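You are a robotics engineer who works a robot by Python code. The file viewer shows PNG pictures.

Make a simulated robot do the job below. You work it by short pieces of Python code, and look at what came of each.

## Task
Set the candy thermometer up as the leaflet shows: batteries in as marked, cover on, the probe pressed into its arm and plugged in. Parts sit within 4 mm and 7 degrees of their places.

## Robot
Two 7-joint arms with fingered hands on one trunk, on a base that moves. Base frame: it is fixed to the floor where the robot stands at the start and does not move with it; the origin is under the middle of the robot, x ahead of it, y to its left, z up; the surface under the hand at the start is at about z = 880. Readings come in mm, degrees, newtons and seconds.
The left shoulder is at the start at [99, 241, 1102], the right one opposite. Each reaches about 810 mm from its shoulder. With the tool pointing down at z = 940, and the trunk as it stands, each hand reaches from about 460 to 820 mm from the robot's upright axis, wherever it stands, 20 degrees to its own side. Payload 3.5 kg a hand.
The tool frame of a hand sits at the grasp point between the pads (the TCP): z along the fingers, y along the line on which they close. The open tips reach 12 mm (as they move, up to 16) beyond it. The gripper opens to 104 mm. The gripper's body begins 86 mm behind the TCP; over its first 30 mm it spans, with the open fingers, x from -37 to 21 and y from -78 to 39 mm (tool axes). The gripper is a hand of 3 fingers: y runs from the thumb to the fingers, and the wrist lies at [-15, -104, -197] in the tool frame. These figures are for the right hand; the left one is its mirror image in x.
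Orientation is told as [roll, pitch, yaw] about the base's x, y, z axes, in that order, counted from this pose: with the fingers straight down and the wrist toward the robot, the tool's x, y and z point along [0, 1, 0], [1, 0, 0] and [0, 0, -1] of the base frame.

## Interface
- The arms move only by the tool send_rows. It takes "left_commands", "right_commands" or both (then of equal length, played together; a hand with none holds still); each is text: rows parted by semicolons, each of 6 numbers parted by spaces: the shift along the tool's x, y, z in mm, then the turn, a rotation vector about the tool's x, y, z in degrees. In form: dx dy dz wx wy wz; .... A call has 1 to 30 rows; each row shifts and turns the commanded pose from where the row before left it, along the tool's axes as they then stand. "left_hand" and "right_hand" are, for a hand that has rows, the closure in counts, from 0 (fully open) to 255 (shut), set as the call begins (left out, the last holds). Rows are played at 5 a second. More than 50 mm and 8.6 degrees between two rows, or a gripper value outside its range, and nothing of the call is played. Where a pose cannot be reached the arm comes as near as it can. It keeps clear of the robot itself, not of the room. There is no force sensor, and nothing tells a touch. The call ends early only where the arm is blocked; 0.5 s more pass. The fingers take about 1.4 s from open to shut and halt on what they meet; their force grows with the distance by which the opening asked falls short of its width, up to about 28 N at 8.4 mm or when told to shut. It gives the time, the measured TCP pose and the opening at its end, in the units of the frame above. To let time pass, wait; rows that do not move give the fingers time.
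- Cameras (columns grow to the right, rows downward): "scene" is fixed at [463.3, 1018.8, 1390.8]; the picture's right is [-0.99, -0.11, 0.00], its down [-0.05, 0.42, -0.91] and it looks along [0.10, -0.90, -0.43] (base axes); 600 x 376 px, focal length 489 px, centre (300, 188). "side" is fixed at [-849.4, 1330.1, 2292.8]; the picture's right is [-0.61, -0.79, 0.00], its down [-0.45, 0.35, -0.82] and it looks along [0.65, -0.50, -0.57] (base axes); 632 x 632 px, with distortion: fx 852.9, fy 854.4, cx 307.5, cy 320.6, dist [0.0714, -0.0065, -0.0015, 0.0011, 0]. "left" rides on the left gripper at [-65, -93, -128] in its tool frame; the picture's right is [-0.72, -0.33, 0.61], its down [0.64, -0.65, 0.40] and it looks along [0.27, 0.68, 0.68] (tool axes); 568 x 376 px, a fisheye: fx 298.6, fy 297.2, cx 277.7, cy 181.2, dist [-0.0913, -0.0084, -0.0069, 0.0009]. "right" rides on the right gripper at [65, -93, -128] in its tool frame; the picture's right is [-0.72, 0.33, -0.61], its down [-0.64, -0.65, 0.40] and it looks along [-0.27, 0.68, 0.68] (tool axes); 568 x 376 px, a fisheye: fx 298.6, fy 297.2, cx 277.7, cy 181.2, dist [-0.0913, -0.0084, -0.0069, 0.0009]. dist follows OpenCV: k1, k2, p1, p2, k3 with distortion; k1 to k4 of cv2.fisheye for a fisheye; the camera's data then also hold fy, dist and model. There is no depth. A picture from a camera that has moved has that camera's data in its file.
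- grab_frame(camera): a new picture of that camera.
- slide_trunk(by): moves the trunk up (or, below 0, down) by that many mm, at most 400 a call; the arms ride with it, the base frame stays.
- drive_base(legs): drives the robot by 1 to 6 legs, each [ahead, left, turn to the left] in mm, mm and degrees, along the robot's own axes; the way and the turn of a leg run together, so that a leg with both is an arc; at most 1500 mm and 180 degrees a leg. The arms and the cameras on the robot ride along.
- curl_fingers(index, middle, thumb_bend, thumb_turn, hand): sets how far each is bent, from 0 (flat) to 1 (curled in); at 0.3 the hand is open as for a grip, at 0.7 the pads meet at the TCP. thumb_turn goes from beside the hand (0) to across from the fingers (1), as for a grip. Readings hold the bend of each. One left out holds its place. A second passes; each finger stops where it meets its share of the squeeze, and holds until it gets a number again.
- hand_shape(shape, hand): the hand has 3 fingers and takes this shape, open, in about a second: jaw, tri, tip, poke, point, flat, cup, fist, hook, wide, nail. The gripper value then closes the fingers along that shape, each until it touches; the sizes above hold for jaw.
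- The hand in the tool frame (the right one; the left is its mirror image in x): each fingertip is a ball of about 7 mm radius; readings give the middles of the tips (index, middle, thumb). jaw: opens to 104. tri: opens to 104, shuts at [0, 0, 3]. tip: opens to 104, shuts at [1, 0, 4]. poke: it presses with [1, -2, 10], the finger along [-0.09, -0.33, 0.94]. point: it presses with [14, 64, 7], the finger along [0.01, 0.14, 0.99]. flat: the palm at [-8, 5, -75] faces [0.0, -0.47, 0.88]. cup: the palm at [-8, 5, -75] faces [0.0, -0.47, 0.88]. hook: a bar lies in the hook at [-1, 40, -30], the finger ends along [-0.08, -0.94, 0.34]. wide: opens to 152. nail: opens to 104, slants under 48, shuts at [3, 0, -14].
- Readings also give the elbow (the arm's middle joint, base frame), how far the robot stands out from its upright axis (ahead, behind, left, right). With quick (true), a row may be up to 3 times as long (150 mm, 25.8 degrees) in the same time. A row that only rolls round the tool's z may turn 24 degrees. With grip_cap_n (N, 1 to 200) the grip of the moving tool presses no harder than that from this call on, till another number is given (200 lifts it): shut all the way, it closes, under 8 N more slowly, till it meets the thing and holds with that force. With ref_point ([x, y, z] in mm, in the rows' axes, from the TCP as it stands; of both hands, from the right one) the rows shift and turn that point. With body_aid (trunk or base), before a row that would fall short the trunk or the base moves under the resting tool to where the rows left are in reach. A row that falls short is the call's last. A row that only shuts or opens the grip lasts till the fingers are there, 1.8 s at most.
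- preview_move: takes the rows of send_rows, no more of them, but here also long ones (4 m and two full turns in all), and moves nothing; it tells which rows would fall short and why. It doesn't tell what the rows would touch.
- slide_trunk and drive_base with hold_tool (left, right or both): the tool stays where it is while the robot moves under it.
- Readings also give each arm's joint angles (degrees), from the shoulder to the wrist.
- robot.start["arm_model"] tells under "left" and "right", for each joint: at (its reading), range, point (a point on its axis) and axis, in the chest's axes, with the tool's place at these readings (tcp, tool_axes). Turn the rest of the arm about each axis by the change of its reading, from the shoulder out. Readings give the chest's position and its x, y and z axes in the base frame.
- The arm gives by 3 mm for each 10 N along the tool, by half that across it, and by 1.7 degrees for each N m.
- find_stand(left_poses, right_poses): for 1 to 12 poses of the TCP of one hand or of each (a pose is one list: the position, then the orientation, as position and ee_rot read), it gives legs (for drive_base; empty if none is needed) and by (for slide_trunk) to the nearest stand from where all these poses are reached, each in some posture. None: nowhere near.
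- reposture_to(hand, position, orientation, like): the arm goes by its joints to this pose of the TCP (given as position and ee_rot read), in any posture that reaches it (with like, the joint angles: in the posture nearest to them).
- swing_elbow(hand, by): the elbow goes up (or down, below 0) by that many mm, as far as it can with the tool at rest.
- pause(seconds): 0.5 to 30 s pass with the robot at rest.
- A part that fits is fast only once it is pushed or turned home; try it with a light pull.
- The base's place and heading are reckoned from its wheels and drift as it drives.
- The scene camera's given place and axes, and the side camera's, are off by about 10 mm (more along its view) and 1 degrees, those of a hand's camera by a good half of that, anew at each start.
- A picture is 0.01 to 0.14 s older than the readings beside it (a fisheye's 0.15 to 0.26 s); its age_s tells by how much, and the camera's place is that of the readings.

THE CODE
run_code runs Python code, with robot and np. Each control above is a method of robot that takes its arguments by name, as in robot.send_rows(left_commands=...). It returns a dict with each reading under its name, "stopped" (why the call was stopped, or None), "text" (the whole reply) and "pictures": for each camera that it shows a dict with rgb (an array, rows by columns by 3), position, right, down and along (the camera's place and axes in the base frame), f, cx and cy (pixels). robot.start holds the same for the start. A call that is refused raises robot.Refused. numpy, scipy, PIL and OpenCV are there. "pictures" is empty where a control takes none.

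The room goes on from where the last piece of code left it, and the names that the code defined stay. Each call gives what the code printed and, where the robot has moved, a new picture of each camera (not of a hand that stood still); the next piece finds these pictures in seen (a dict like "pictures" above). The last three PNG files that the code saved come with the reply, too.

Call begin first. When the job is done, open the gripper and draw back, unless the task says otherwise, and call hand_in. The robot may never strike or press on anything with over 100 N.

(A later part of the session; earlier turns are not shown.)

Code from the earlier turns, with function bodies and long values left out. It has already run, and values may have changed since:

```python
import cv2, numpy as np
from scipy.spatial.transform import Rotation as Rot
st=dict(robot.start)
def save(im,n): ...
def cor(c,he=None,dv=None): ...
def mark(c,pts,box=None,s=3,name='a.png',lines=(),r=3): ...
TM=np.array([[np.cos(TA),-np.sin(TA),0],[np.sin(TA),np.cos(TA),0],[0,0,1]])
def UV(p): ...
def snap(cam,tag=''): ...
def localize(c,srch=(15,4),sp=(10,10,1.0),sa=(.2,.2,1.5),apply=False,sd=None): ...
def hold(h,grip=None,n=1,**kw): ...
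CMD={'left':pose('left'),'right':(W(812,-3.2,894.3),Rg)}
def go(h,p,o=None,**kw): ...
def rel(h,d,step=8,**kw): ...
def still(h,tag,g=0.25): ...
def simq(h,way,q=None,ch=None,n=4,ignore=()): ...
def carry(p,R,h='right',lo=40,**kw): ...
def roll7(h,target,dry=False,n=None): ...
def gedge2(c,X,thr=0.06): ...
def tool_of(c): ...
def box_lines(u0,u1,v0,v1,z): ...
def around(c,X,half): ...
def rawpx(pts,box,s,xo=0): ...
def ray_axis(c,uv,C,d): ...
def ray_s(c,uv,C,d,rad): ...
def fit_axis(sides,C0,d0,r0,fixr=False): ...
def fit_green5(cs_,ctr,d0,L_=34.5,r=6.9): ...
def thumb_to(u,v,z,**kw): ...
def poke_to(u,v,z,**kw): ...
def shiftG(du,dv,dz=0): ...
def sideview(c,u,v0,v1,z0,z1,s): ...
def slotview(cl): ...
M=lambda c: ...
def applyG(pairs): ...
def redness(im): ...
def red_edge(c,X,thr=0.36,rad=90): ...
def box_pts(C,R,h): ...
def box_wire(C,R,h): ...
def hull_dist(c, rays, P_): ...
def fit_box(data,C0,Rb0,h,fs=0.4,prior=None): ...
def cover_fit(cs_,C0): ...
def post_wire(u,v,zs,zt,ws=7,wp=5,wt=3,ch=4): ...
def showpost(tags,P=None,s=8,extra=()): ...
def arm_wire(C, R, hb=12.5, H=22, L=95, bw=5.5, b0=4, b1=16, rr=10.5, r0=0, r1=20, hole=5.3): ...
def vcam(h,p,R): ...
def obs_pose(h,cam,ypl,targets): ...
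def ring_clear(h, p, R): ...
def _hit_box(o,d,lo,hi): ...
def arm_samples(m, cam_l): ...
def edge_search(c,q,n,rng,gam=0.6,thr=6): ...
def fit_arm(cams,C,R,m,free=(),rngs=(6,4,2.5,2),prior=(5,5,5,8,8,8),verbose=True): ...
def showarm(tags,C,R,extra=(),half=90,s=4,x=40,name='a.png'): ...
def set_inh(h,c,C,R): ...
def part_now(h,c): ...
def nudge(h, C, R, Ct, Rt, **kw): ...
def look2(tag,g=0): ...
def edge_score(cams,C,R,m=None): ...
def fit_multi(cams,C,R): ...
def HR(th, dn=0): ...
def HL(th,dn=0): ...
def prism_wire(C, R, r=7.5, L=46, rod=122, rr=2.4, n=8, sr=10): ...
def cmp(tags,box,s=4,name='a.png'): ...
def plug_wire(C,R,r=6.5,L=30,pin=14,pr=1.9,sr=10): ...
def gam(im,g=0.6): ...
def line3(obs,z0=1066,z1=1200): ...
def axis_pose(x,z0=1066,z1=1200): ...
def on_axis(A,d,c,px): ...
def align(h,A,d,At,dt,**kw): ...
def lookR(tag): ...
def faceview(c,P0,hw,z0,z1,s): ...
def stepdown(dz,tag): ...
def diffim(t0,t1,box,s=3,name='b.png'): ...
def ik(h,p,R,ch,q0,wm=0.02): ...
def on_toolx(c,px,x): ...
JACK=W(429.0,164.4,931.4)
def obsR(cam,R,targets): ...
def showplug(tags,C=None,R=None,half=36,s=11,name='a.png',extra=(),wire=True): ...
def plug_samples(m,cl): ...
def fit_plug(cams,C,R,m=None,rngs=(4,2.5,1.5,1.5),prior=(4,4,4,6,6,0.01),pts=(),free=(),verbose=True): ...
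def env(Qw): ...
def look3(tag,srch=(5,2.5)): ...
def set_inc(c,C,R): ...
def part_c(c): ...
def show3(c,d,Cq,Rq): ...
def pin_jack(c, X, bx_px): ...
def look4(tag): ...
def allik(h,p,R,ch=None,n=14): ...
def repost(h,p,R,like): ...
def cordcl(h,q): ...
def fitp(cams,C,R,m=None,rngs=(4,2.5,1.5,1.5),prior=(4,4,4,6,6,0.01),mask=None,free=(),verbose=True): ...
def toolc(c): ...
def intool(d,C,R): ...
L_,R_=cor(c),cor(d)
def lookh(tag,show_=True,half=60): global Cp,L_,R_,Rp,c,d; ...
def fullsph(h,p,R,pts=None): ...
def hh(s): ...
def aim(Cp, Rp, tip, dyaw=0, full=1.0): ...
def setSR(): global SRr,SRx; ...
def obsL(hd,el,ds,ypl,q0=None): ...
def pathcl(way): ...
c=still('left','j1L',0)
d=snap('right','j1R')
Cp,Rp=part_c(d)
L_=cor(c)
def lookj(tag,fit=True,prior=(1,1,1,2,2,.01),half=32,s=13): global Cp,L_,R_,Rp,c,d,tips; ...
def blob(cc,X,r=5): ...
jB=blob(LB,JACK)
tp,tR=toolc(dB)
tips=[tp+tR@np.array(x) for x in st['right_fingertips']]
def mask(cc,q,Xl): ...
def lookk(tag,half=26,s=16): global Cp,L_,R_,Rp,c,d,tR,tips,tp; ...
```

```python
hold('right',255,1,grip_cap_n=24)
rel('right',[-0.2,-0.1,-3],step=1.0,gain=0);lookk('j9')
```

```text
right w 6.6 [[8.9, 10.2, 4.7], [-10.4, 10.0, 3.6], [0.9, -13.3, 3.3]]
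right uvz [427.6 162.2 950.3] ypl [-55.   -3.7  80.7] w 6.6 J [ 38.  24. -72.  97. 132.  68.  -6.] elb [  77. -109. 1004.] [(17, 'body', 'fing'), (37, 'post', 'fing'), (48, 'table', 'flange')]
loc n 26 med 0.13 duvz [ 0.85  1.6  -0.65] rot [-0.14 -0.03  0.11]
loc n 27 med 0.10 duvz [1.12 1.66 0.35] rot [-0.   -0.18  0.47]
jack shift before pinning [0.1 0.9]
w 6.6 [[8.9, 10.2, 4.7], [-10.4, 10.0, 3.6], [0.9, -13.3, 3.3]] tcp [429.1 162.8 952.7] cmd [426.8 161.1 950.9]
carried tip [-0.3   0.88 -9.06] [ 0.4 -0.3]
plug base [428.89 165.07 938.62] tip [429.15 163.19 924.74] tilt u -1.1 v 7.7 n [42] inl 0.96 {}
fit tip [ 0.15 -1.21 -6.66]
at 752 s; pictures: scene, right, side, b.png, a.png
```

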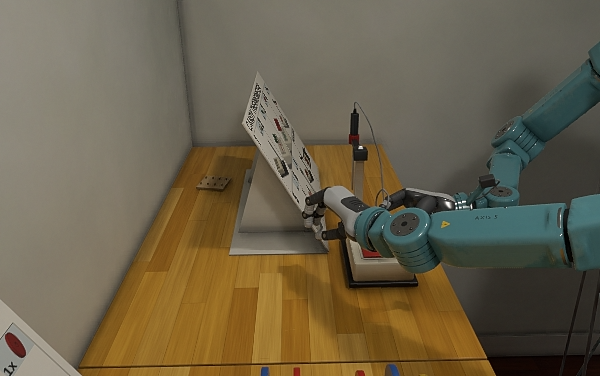

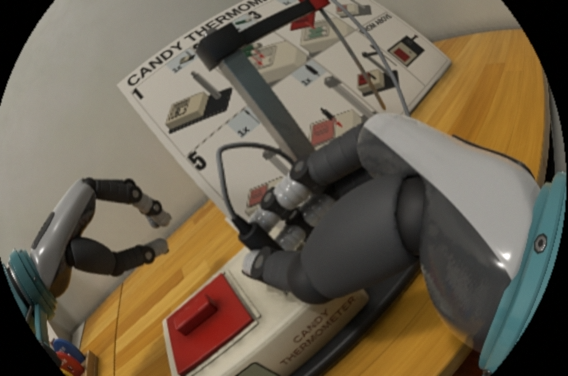

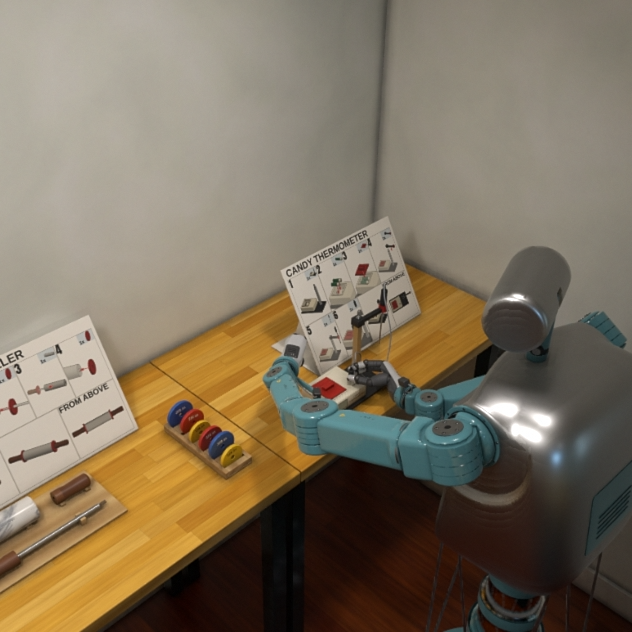

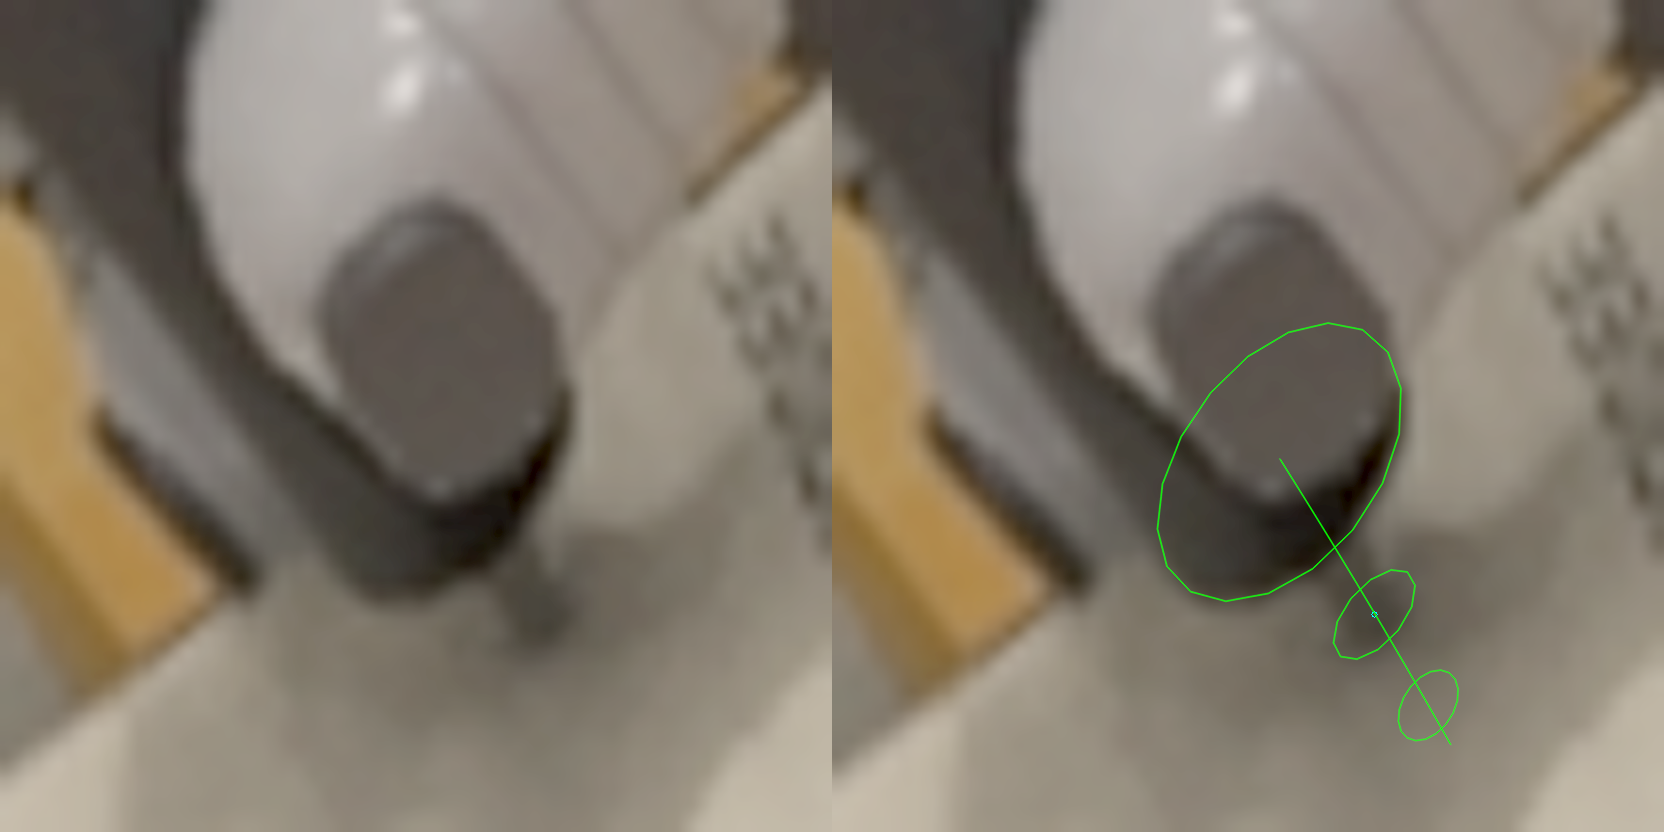

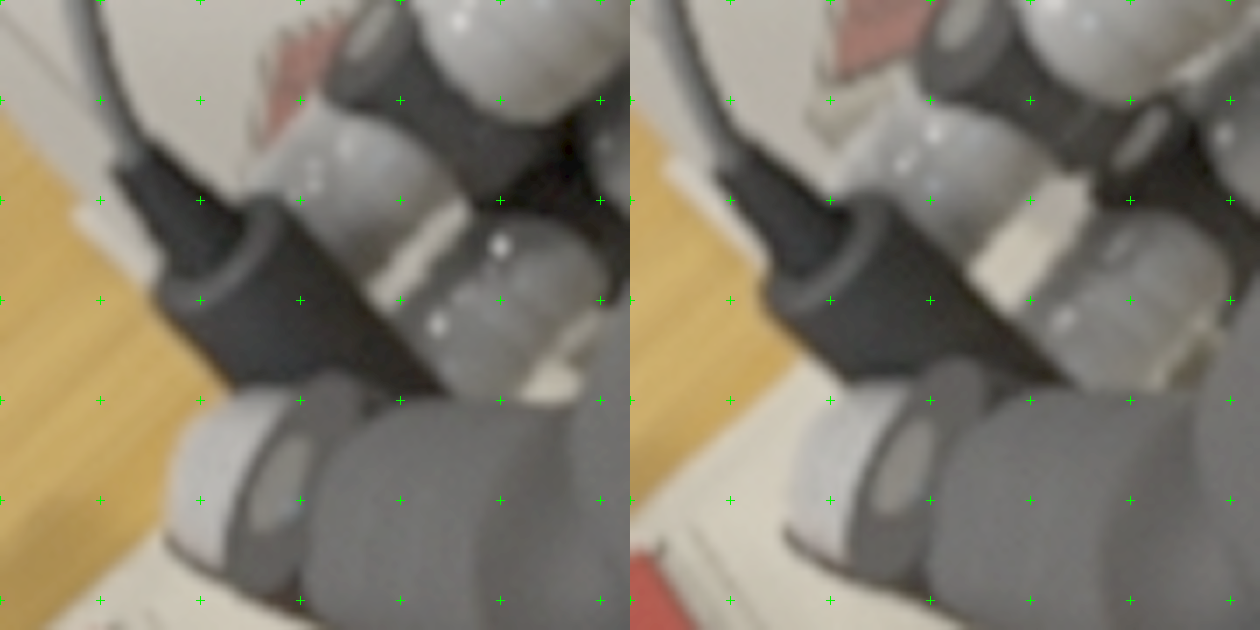

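```python
def tilt_about(h,P,head,deg):
    # lean the tool so that the top goes toward the heading `head` (table frame)
    p,R=CMD[h];dv_=TM@np.array([np.cos(np.radians(head)),np.sin(np.radians(head)),0]);D=Rot.from_rotvec(np.cross([0,0,1.],dv_)*np.radians(deg)).as_matrix()
    return P+D@(p-P),D@R
offc=np.array(TM@[2.3,1.6,0.7])
p4,R4=tilt_about('right',JACK-offc,-62,3.0);go('right',p4,R4,astep=1,gain=0)
rel('right',[0,0,-3.5],step=1.0,gain=0);lookk('j10')
```

```text
right uvz [426.6 162.  949. ] ypl [-55.  -1.  81.] w 6.6 J [ 37.  24. -71.  98. 134.  67.  -5.] elb [  74. -110. 1003.] [(16, 'body', 'fing'), (36, 'post', 'fing'), (48, 'table', 'flange')]
right uvz [426.5 160.8 949.6] ypl [-55.   -0.8  81.1] w 6.6 J [ 37.  24. -71.  97. 133.  67.  -5.] elb [  74. -111. 1004.] [(16, 'body', 'fing'), (37, 'post', 'fing'), (48, 'table', 'flange')]
loc n 26 med 0.12 duvz [ 0.85  1.63 -0.65] rot [-0.15 -0.03  0.1 ]
loc n 26 med 0.11 duvz [1.07 1.09 1.75] rot [-0.01 -0.12  0.35]
jack shift before pinning [0.2 0.9]
w 6.6 [[10.3, 9.7, 4.6], [-10.4, 10.0, 3.6], [1.5, -13.2, 1.6]] tcp [429.1 161.6 950.2] cmd [427.3 160.1 947.3]
carried tip [ -0.39   0.85 -10.54] [ 1.5 -2.9]
plug base [429.08 164.37 937.16] tip [429.13 163.93 923.17] tilt u -0.2 v 1.8 n [42] inl 0.9 {}
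fit tip [ 0.13 -0.47 -8.23]
at 754 s; pictures: scene, side, b.png, a.png
```

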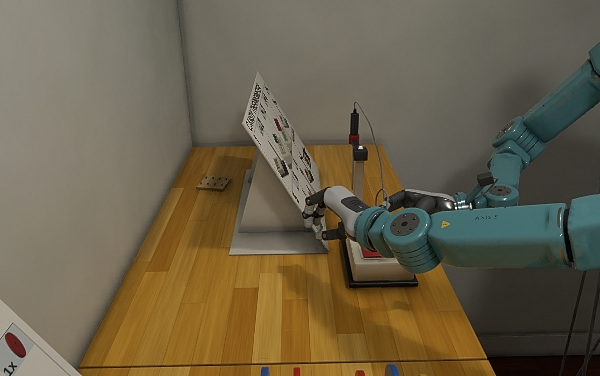

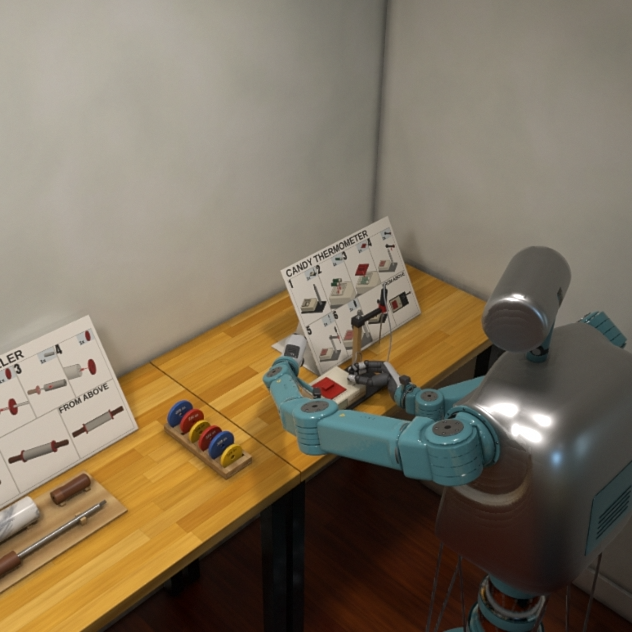

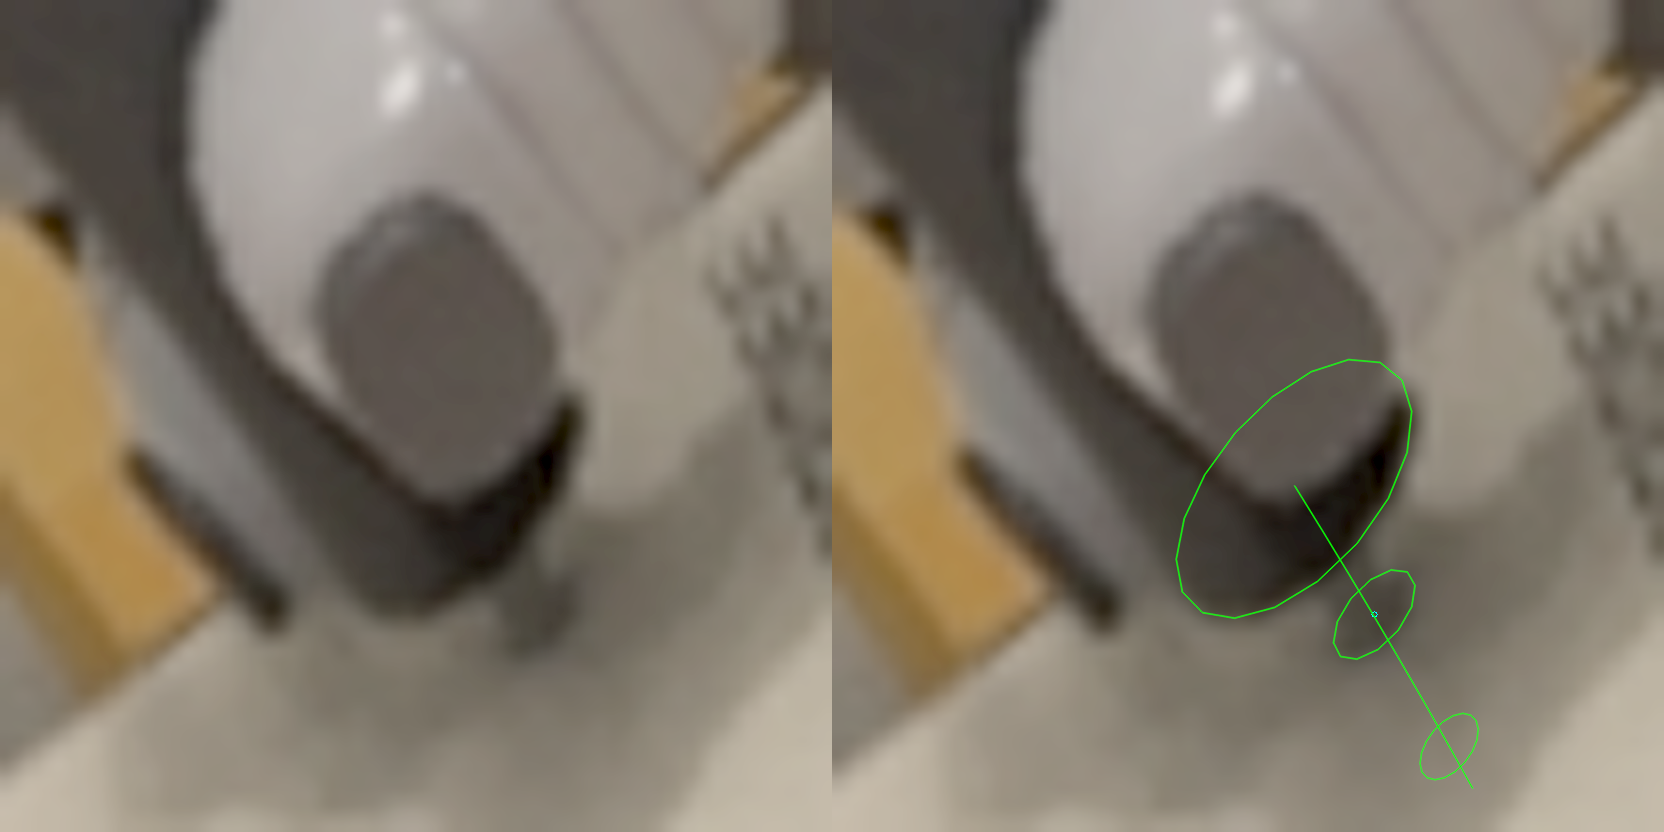

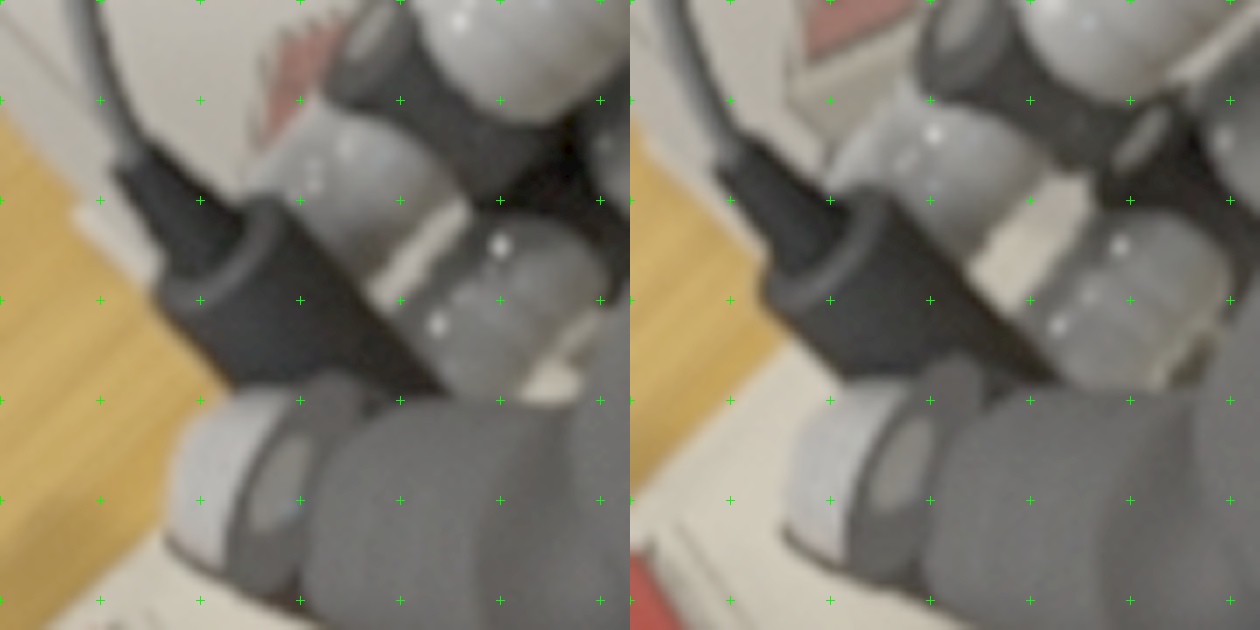

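```python
rel('right',[0,0,2.2],step=1.0,gain=0)
hold('right',200,1)
lookk('j11')
```

```text
right uvz [426.7 161.2 949.6] ypl [-55.   -0.8  81.1] w 6.6 J [ 37.  24. -71.  97. 133.  67.  -5.] elb [  75. -109. 1004.] [(16, 'body', 'fing'), (36, 'post', 'fing'), (48, 'table', 'flange')]
right w 24.6 [[5.9, 17.7, 4.3], [-11.7, 18.9, 4.0], [-0.1, -19.3, 2.4]]
loc n 26 med 0.13 duvz [ 0.71  1.77 -0.5 ] rot [-0.11 -0.    0.12]
loc n 29 med 0.13 duvz [0.04 2.38 1.13] rot [-0.05 -0.02  0.49]
jack shift before pinning [-0.1  1.2]
w 24.6 [[5.9, 17.7, 4.3], [-10.9, 17.5, 4.0], [0.0, -18.4, 2.7]] tcp [429.  162.6 949.6] cmd [427.3 160.1 949.5]
carried tip [ -0.8    1.62 -11.43] [ 1.8 -2.8]
plug base [428.33 165.56 935.93] tip [427.9  165.91 921.94] tilt u 1.7 v -1.4 n [34] inl 0.8 {}
fit tip [-1.1   1.51 -9.46]
at 756 s; pictures: scene, right, side, b.png, a.png
```

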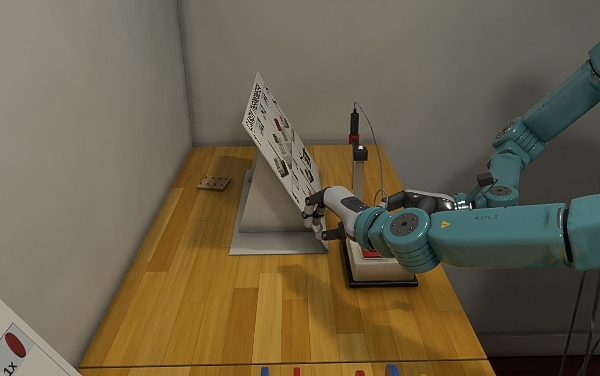

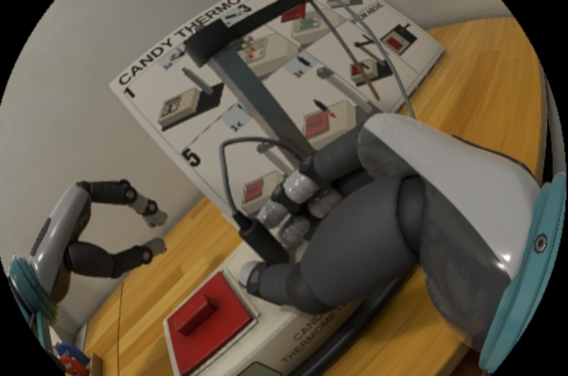

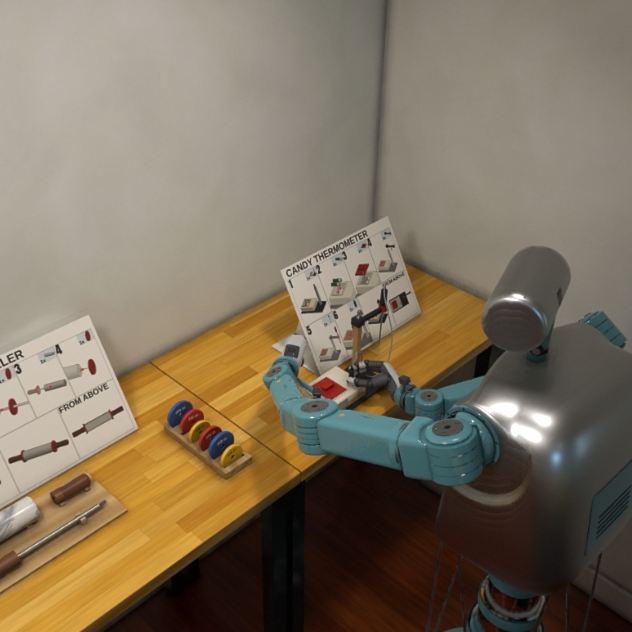

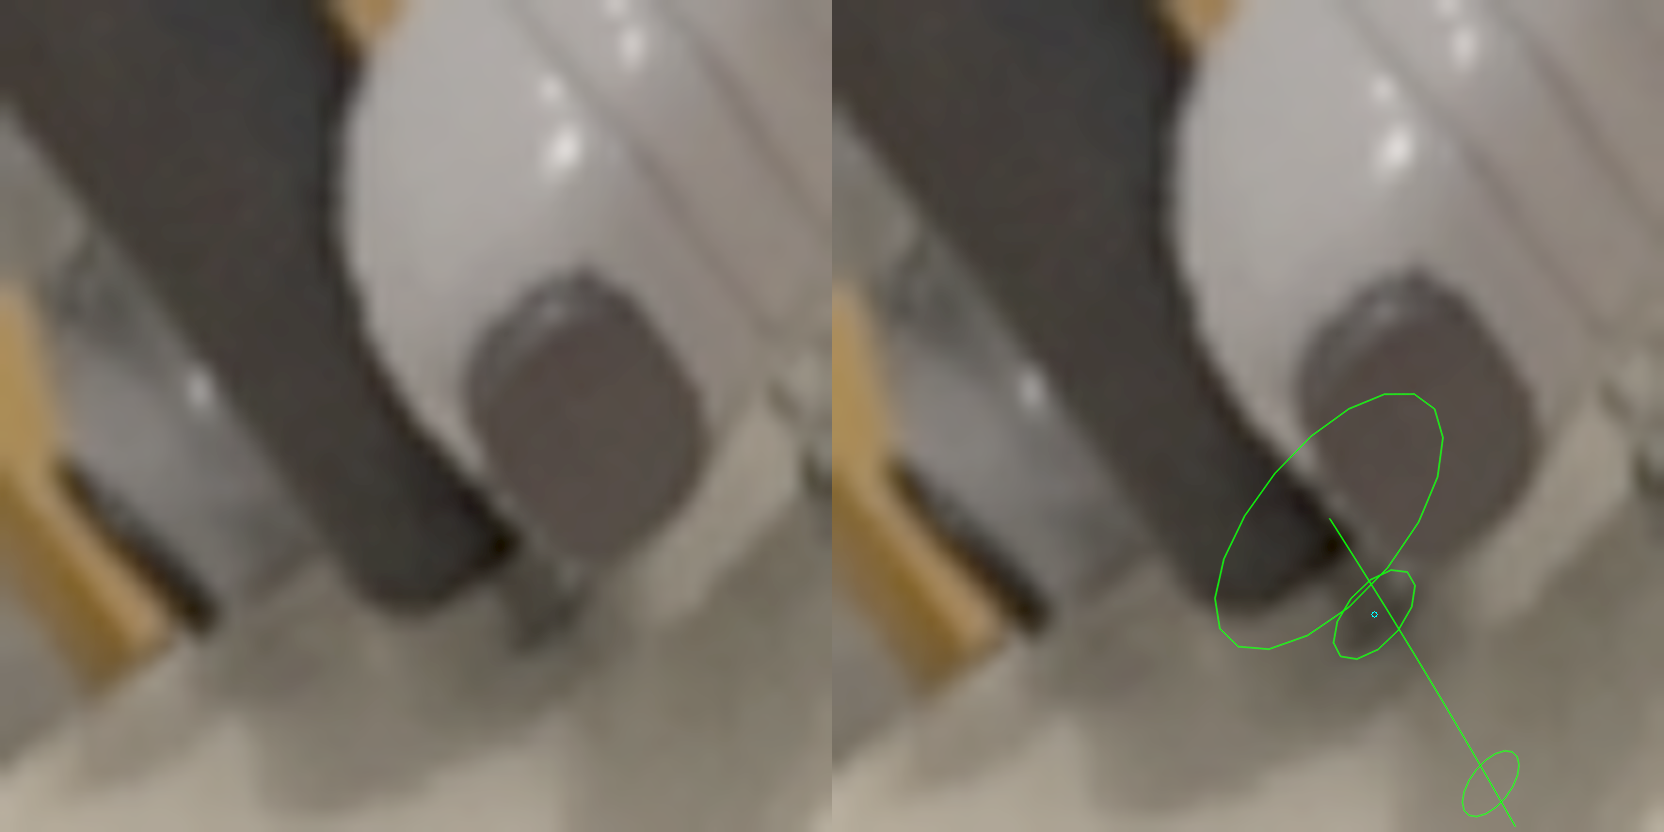

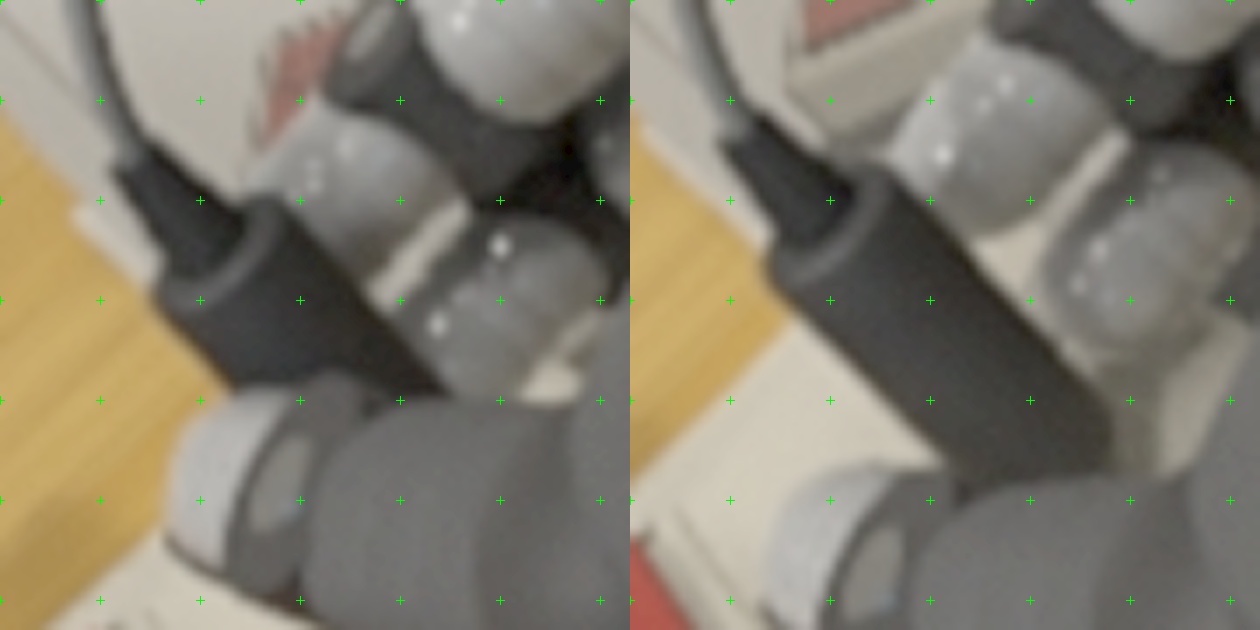

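```python
rel('right',[0,0,8.3],step=3,gain=0)
def lookm(tag,C0,R0_,half=45,s=9):
    global Cp,Rp,c,d,L_,R_,tips,tp,tR
    d=still('right',tag+'R',0);c=snap('left',tag+'L')
    localize(c,srch=(5,2.5),sp=(3,3,1),sa=(.2,.2,.5));localize(d,srch=(5,2.5),sp=(3,3,1),sa=(.2,.2,.5))
    L_,R_=pin_jack(cor(c),JACK,jB),cor(d)
    tp,tR=toolc(d);tips=[tp+tR@np.array(x) for x in st['right_fingertips']];print('w',st['right_gripper_width'],st['right_fingertips'],'tcp',UV(tp).round(2),'cmd',UV(CMD['right'][0]).round(2))
    Cp,Rp,_=fitp([L_,R_],C0,R0_,rngs=(3,2,1.5,1.5),prior=(.7,.7,2,3,3,.01),mask=lambda cc,q,Xl:Xl[2]<-2 or mask(cc,q,Xl));intool(d,Cp,Rp);print('gap %.1f'%(Cp[2]-JACK[2]))
    bl=around(L_,JACK+[0,0,20],half);br=around(R_,JACK+[0,0,20],half)
    save(np.hstack([gam(mark(L_,[JACK],bl,s,None,lines=plug_wire(Cp,Rp,L=29.3)[:3])),gam(mark(R_,[JACK],br,s,None,lines=plug_wire(Cp,Rp,L=29.3)[:3]))]),'b.png')
lookm('k1',JACK+[0,0,6],TM.copy())
```

```text
right uvz [427.7 161.8 956.5] ypl [-54.8  -0.9  81. ] w 24.6 J [ 38.  24. -70.  98. 134.  68.  -6.] elb [  75. -111. 1003.] [(21, 'body', 'fing'), (35, 'post', 'fing'), (53, 'table', 'flange')]
loc n 26 med 0.14 duvz [ 0.69  1.77 -0.54] rot [-0.11 -0.    0.11]
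loc n 31 med 0.11 duvz [0.25 2.14 2.82] rot [-0.1  -0.12  0.31]
w 24.6 [[5.9, 17.7, 4.3], [-10.9, 17.5, 4.0], [0.0, -18.4, 2.7]] tcp [430.2 162.5 957.6] cmd [427.3 160.1 957.8]
plug base [428.96 164.35 936.84] tip [428.75 164.8  922.85] tilt u 0.8 v -1.9 n [38, 31] inl 0.83 {}
axis in tool [ 1.   0.1 -0.2] x6.5:(s27.4 y-1.2 z-1.2) x0.0:(s20.8 y-1.5 z-0.1) x-10.6:(s10.0 y-2.1 z1.7)
gap 5.4
at 758 s; pictures: scene, right, side, b.png
```

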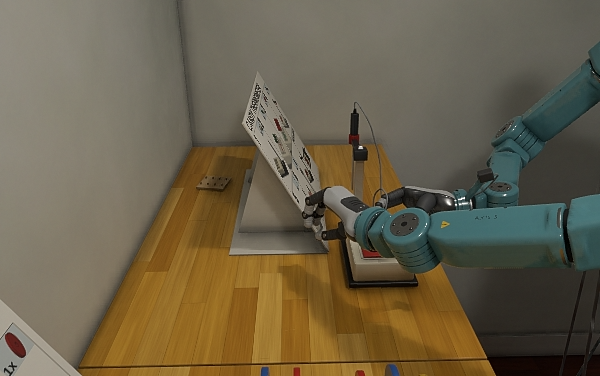

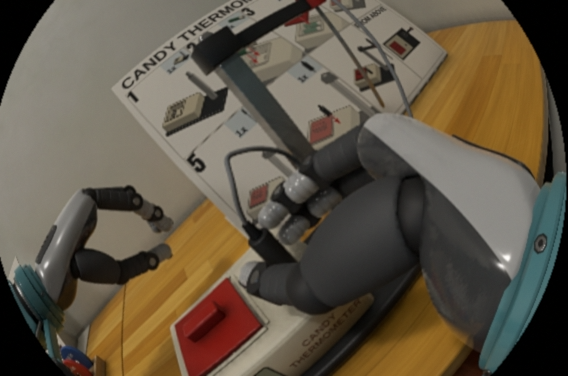

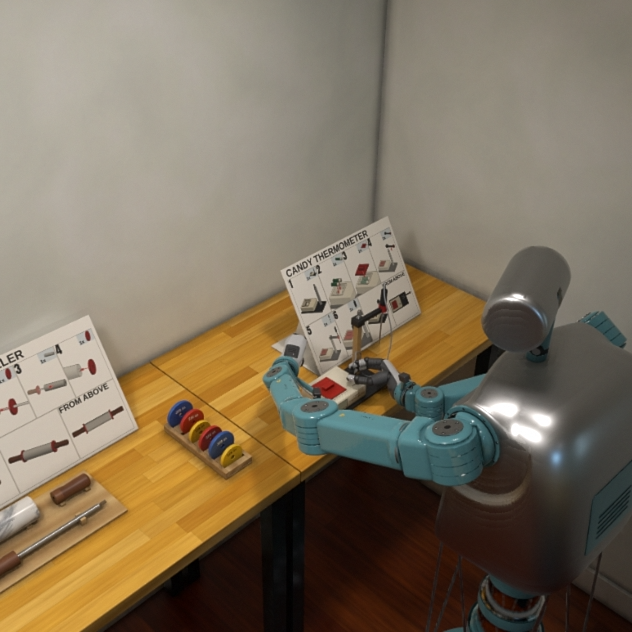

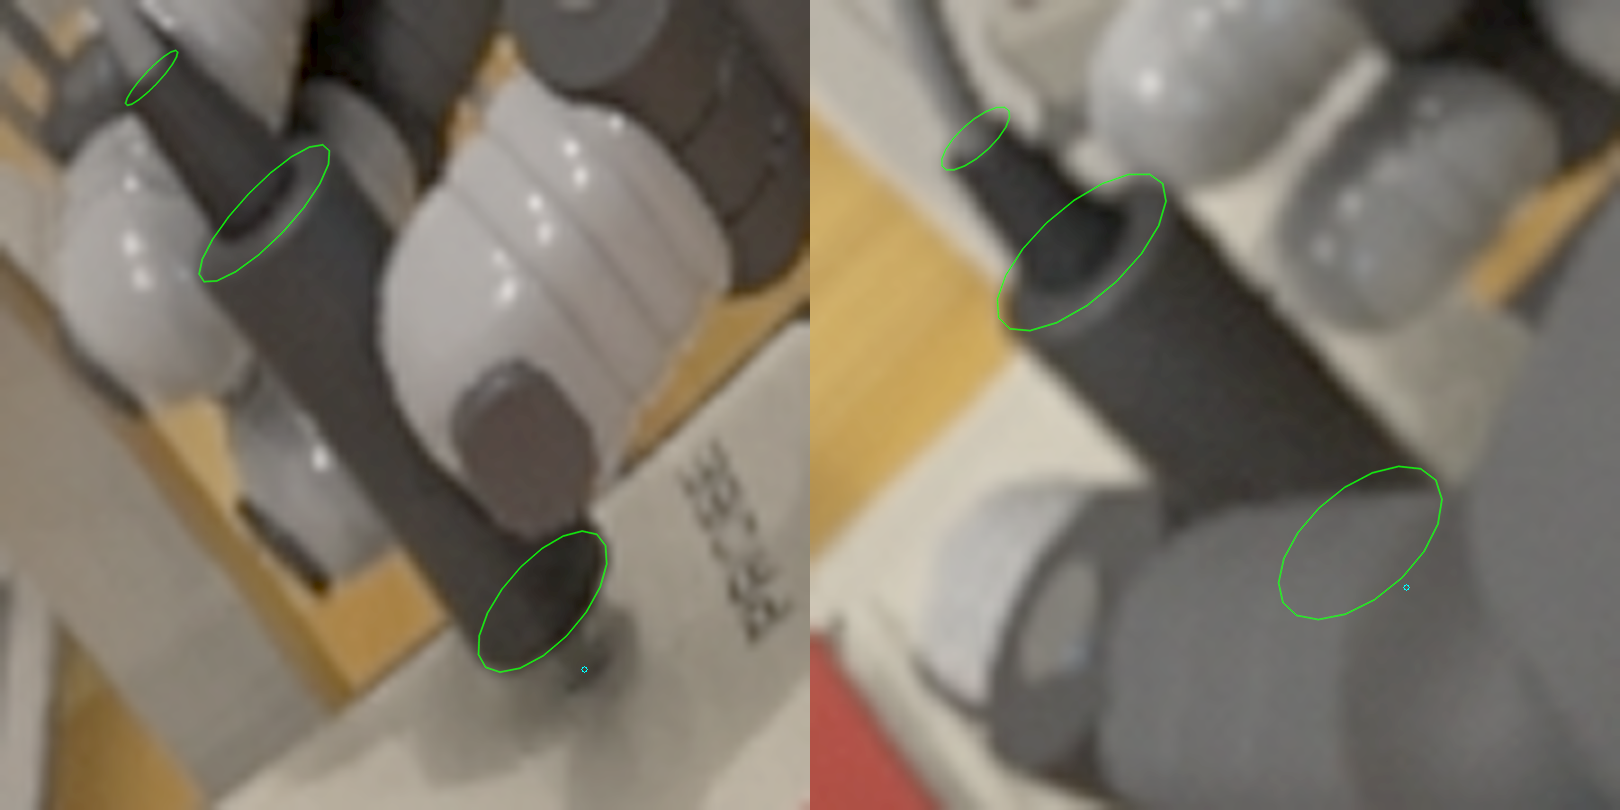

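```python
go('right',CMD['right'][0]+CMD['right'][1]@np.array([-1.2,-1.0,-1.5]),gain=0)
hold('right',255,1,grip_cap_n=22)
lookm('k2',Cp,Rp)
rel('right',[0,0,-4],step=1.0,gain=0)
lookm('k3',Cp-[0,0,2.5],Rp)
```

```text
right uvz [425.8 161.6 953.5] ypl [-54.9  -0.9  81. ] w 24.6 J [ 37.  25. -71.  99. 134.  68.  -6.] elb [  72. -112. 1004.] [(21, 'body', 'fing'), (38, 'post', 'fing'), (53, 'table', 'flange')]
right w 9.9 [[5.9, 10.4, 3.1], [-11.3, 10.9, 4.3], [-0.3, -13.5, 3.6]]
loc n 26 med 0.14 duvz [ 0.7   1.75 -0.49] rot [-0.1   0.01  0.11]
loc n 31 med 0.12 duvz [1.95 1.05 1.17] rot [-0.05 -0.18  0.3 ]
w 7.9 [[6.4, 10.4, 4.1], [-11.3, 10.9, 4.3], [1.3, -12.5, 3.0]] tcp [428.  162.1 956.1] cmd [425.4 160.  956.8]
plug base [428.74 164.65 936.81] tip [428.76 164.5  922.81] tilt u -0.1 v 0.6 n [34, 24] inl 0.84 {}
axis in tool [ 1.   0.  -0.2] x6.5:(s25.5 y-1.7 z1.2) x0.0:(s18.9 y-1.8 z2.2) x-10.6:(s8.2 y-1.9 z3.8)
gap 5.4
right uvz [425.9 160.4 954.2] ypl [-55.1  -1.   81.2] w 7.9 J [ 37.  24. -71.  98. 133.  68.  -6.] elb [  73. -111. 1005.] [(20, 'body', 'fing'), (38, 'post', 'fing'), (52, 'table', 'flange')]
loc n 26 med 0.13 duvz [ 0.81  1.75 -0.58] rot [-0.13 -0.02  0.11]
loc n 29 med 0.10 duvz [0.2  0.14 1.07] rot [-0.08 -0.07  0.48]
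w 7.9 [[6.9, 11.5, 4.0], [-9.8, 10.8, 4.1], [1.3, -12.5, 3.0]] tcp [427.7 161.4 955.1] cmd [425.4 160.  952.8]
plug base [429.19 164.32 936.64] tip [429.17 164.35 922.64] tilt u 0.1 v -0.1 n [34, 25] inl 0.85 {}
axis in tool [ 1.   0.  -0.2] x6.5:(s24.5 y-1.3 z1.9) x0.0:(s18.0 y-1.4 z2.9) x-10.6:(s7.2 y-1.7 z4.6)
gap 5.2
at 762 s; pictures: scene, right, side, b.png
```

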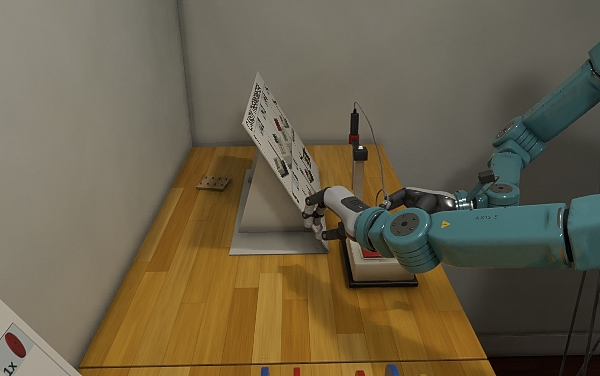

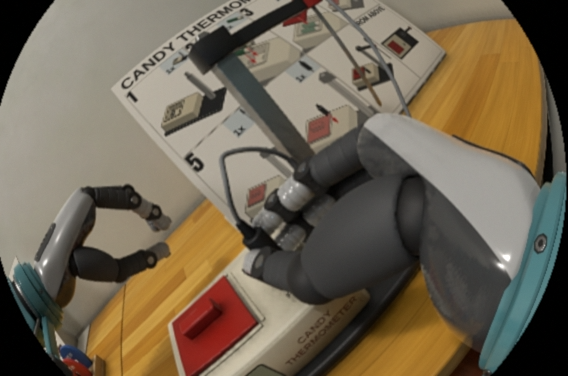

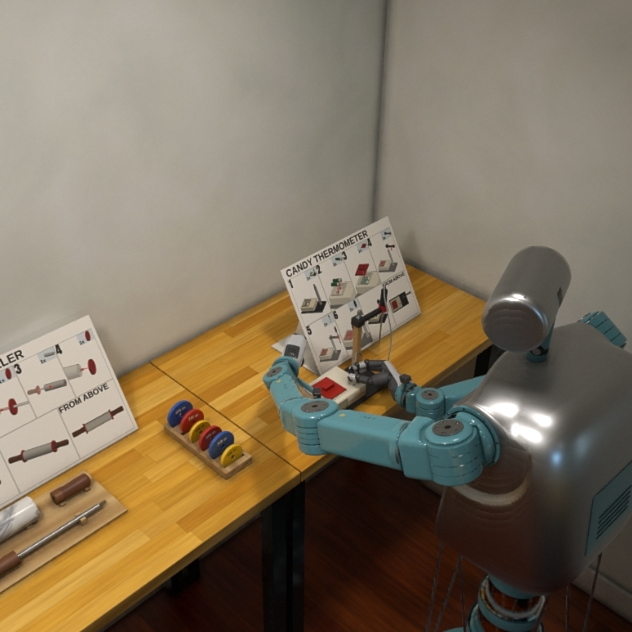

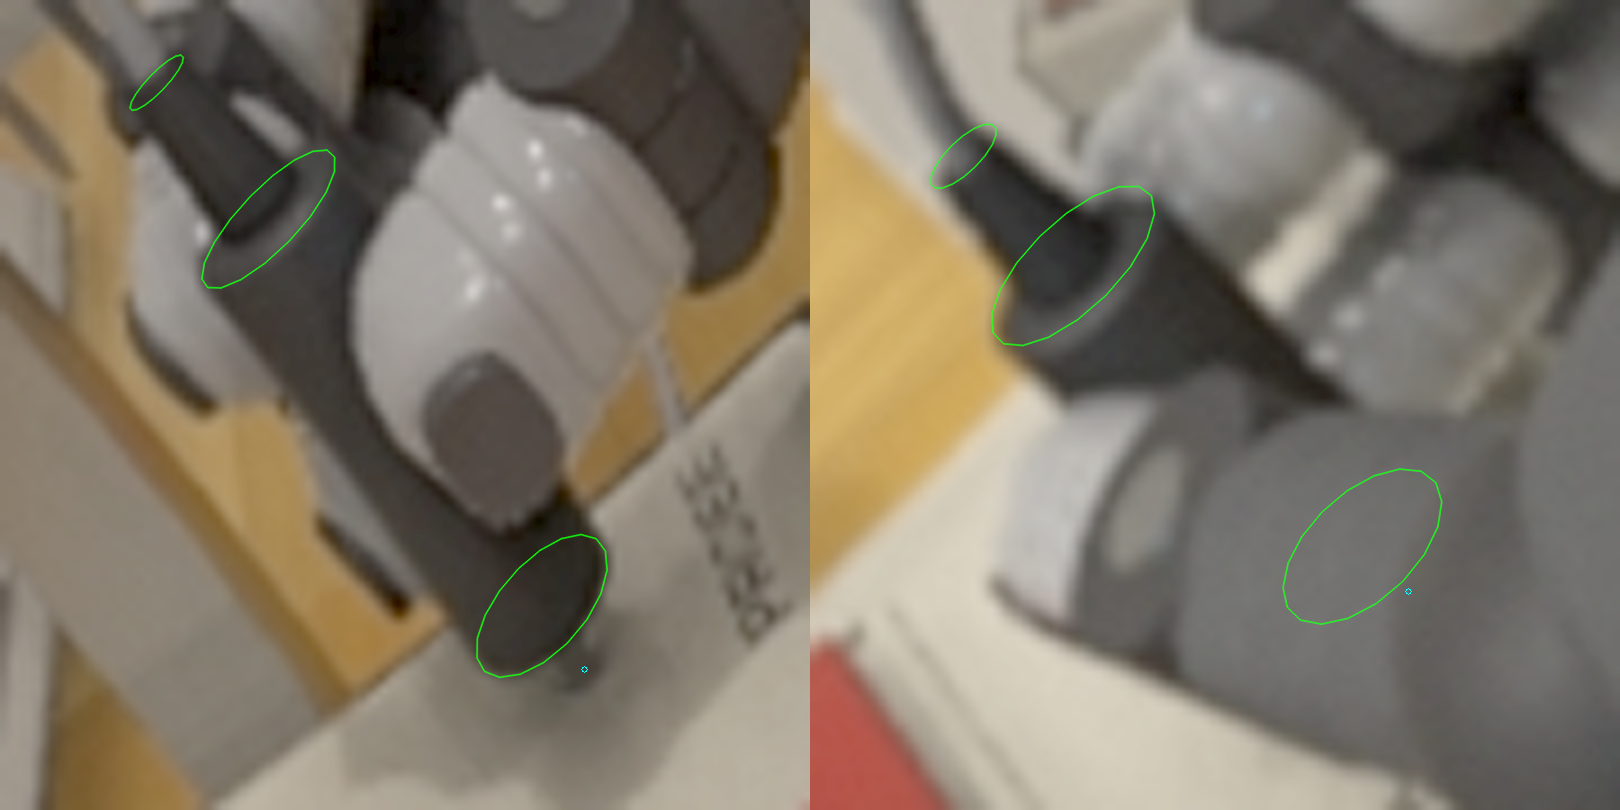

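```python
rel('right',[0.4,0.4,-2.5],step=1.0,gain=0)
lookm('k4',Cp-[0,0,1.5],Rp)
cmp(['k2L','k3L','k4L'],(460,70,530,145),8,'a.png')
```

```text
right uvz [426.5 159.5 951.6] ypl [-55.   -1.   81.4] w 8.0 J [ 37.  24. -71.  98. 133.  67.  -5.] elb [  73. -111. 1005.] [(18, 'body', 'fing'), (38, 'post', 'fing'), (50, 'table', 'flange')]
loc n 26 med 0.12 duvz [ 0.88  1.63 -0.65] rot [-0.15 -0.04  0.1 ]
loc n 29 med 0.14 duvz [-0.06  0.89 -0.05] rot [-0.02 -0.06  0.48]
w 8.0 [[6.9, 11.5, 4.0], [-9.8, 10.8, 4.1], [2.4, -12.5, 2.8]] tcp [428.  161.1 954.8] cmd [425.8 160.4 950.3]
plug base [429.5  164.13 935.97] tip [429.24 164.42 921.97] tilt u 1.1 v -1.1 n [36, 22] inl 0.88 {}
axis in tool [ 1.   0.  -0.1] x6.5:(s24.9 y-0.8 z2.1) x0.0:(s18.3 y-1.1 z3.1) x-10.6:(s7.6 y-1.6 z4.6)
gap 4.6
at 763 s; pictures: scene, side, b.png, a.png
```

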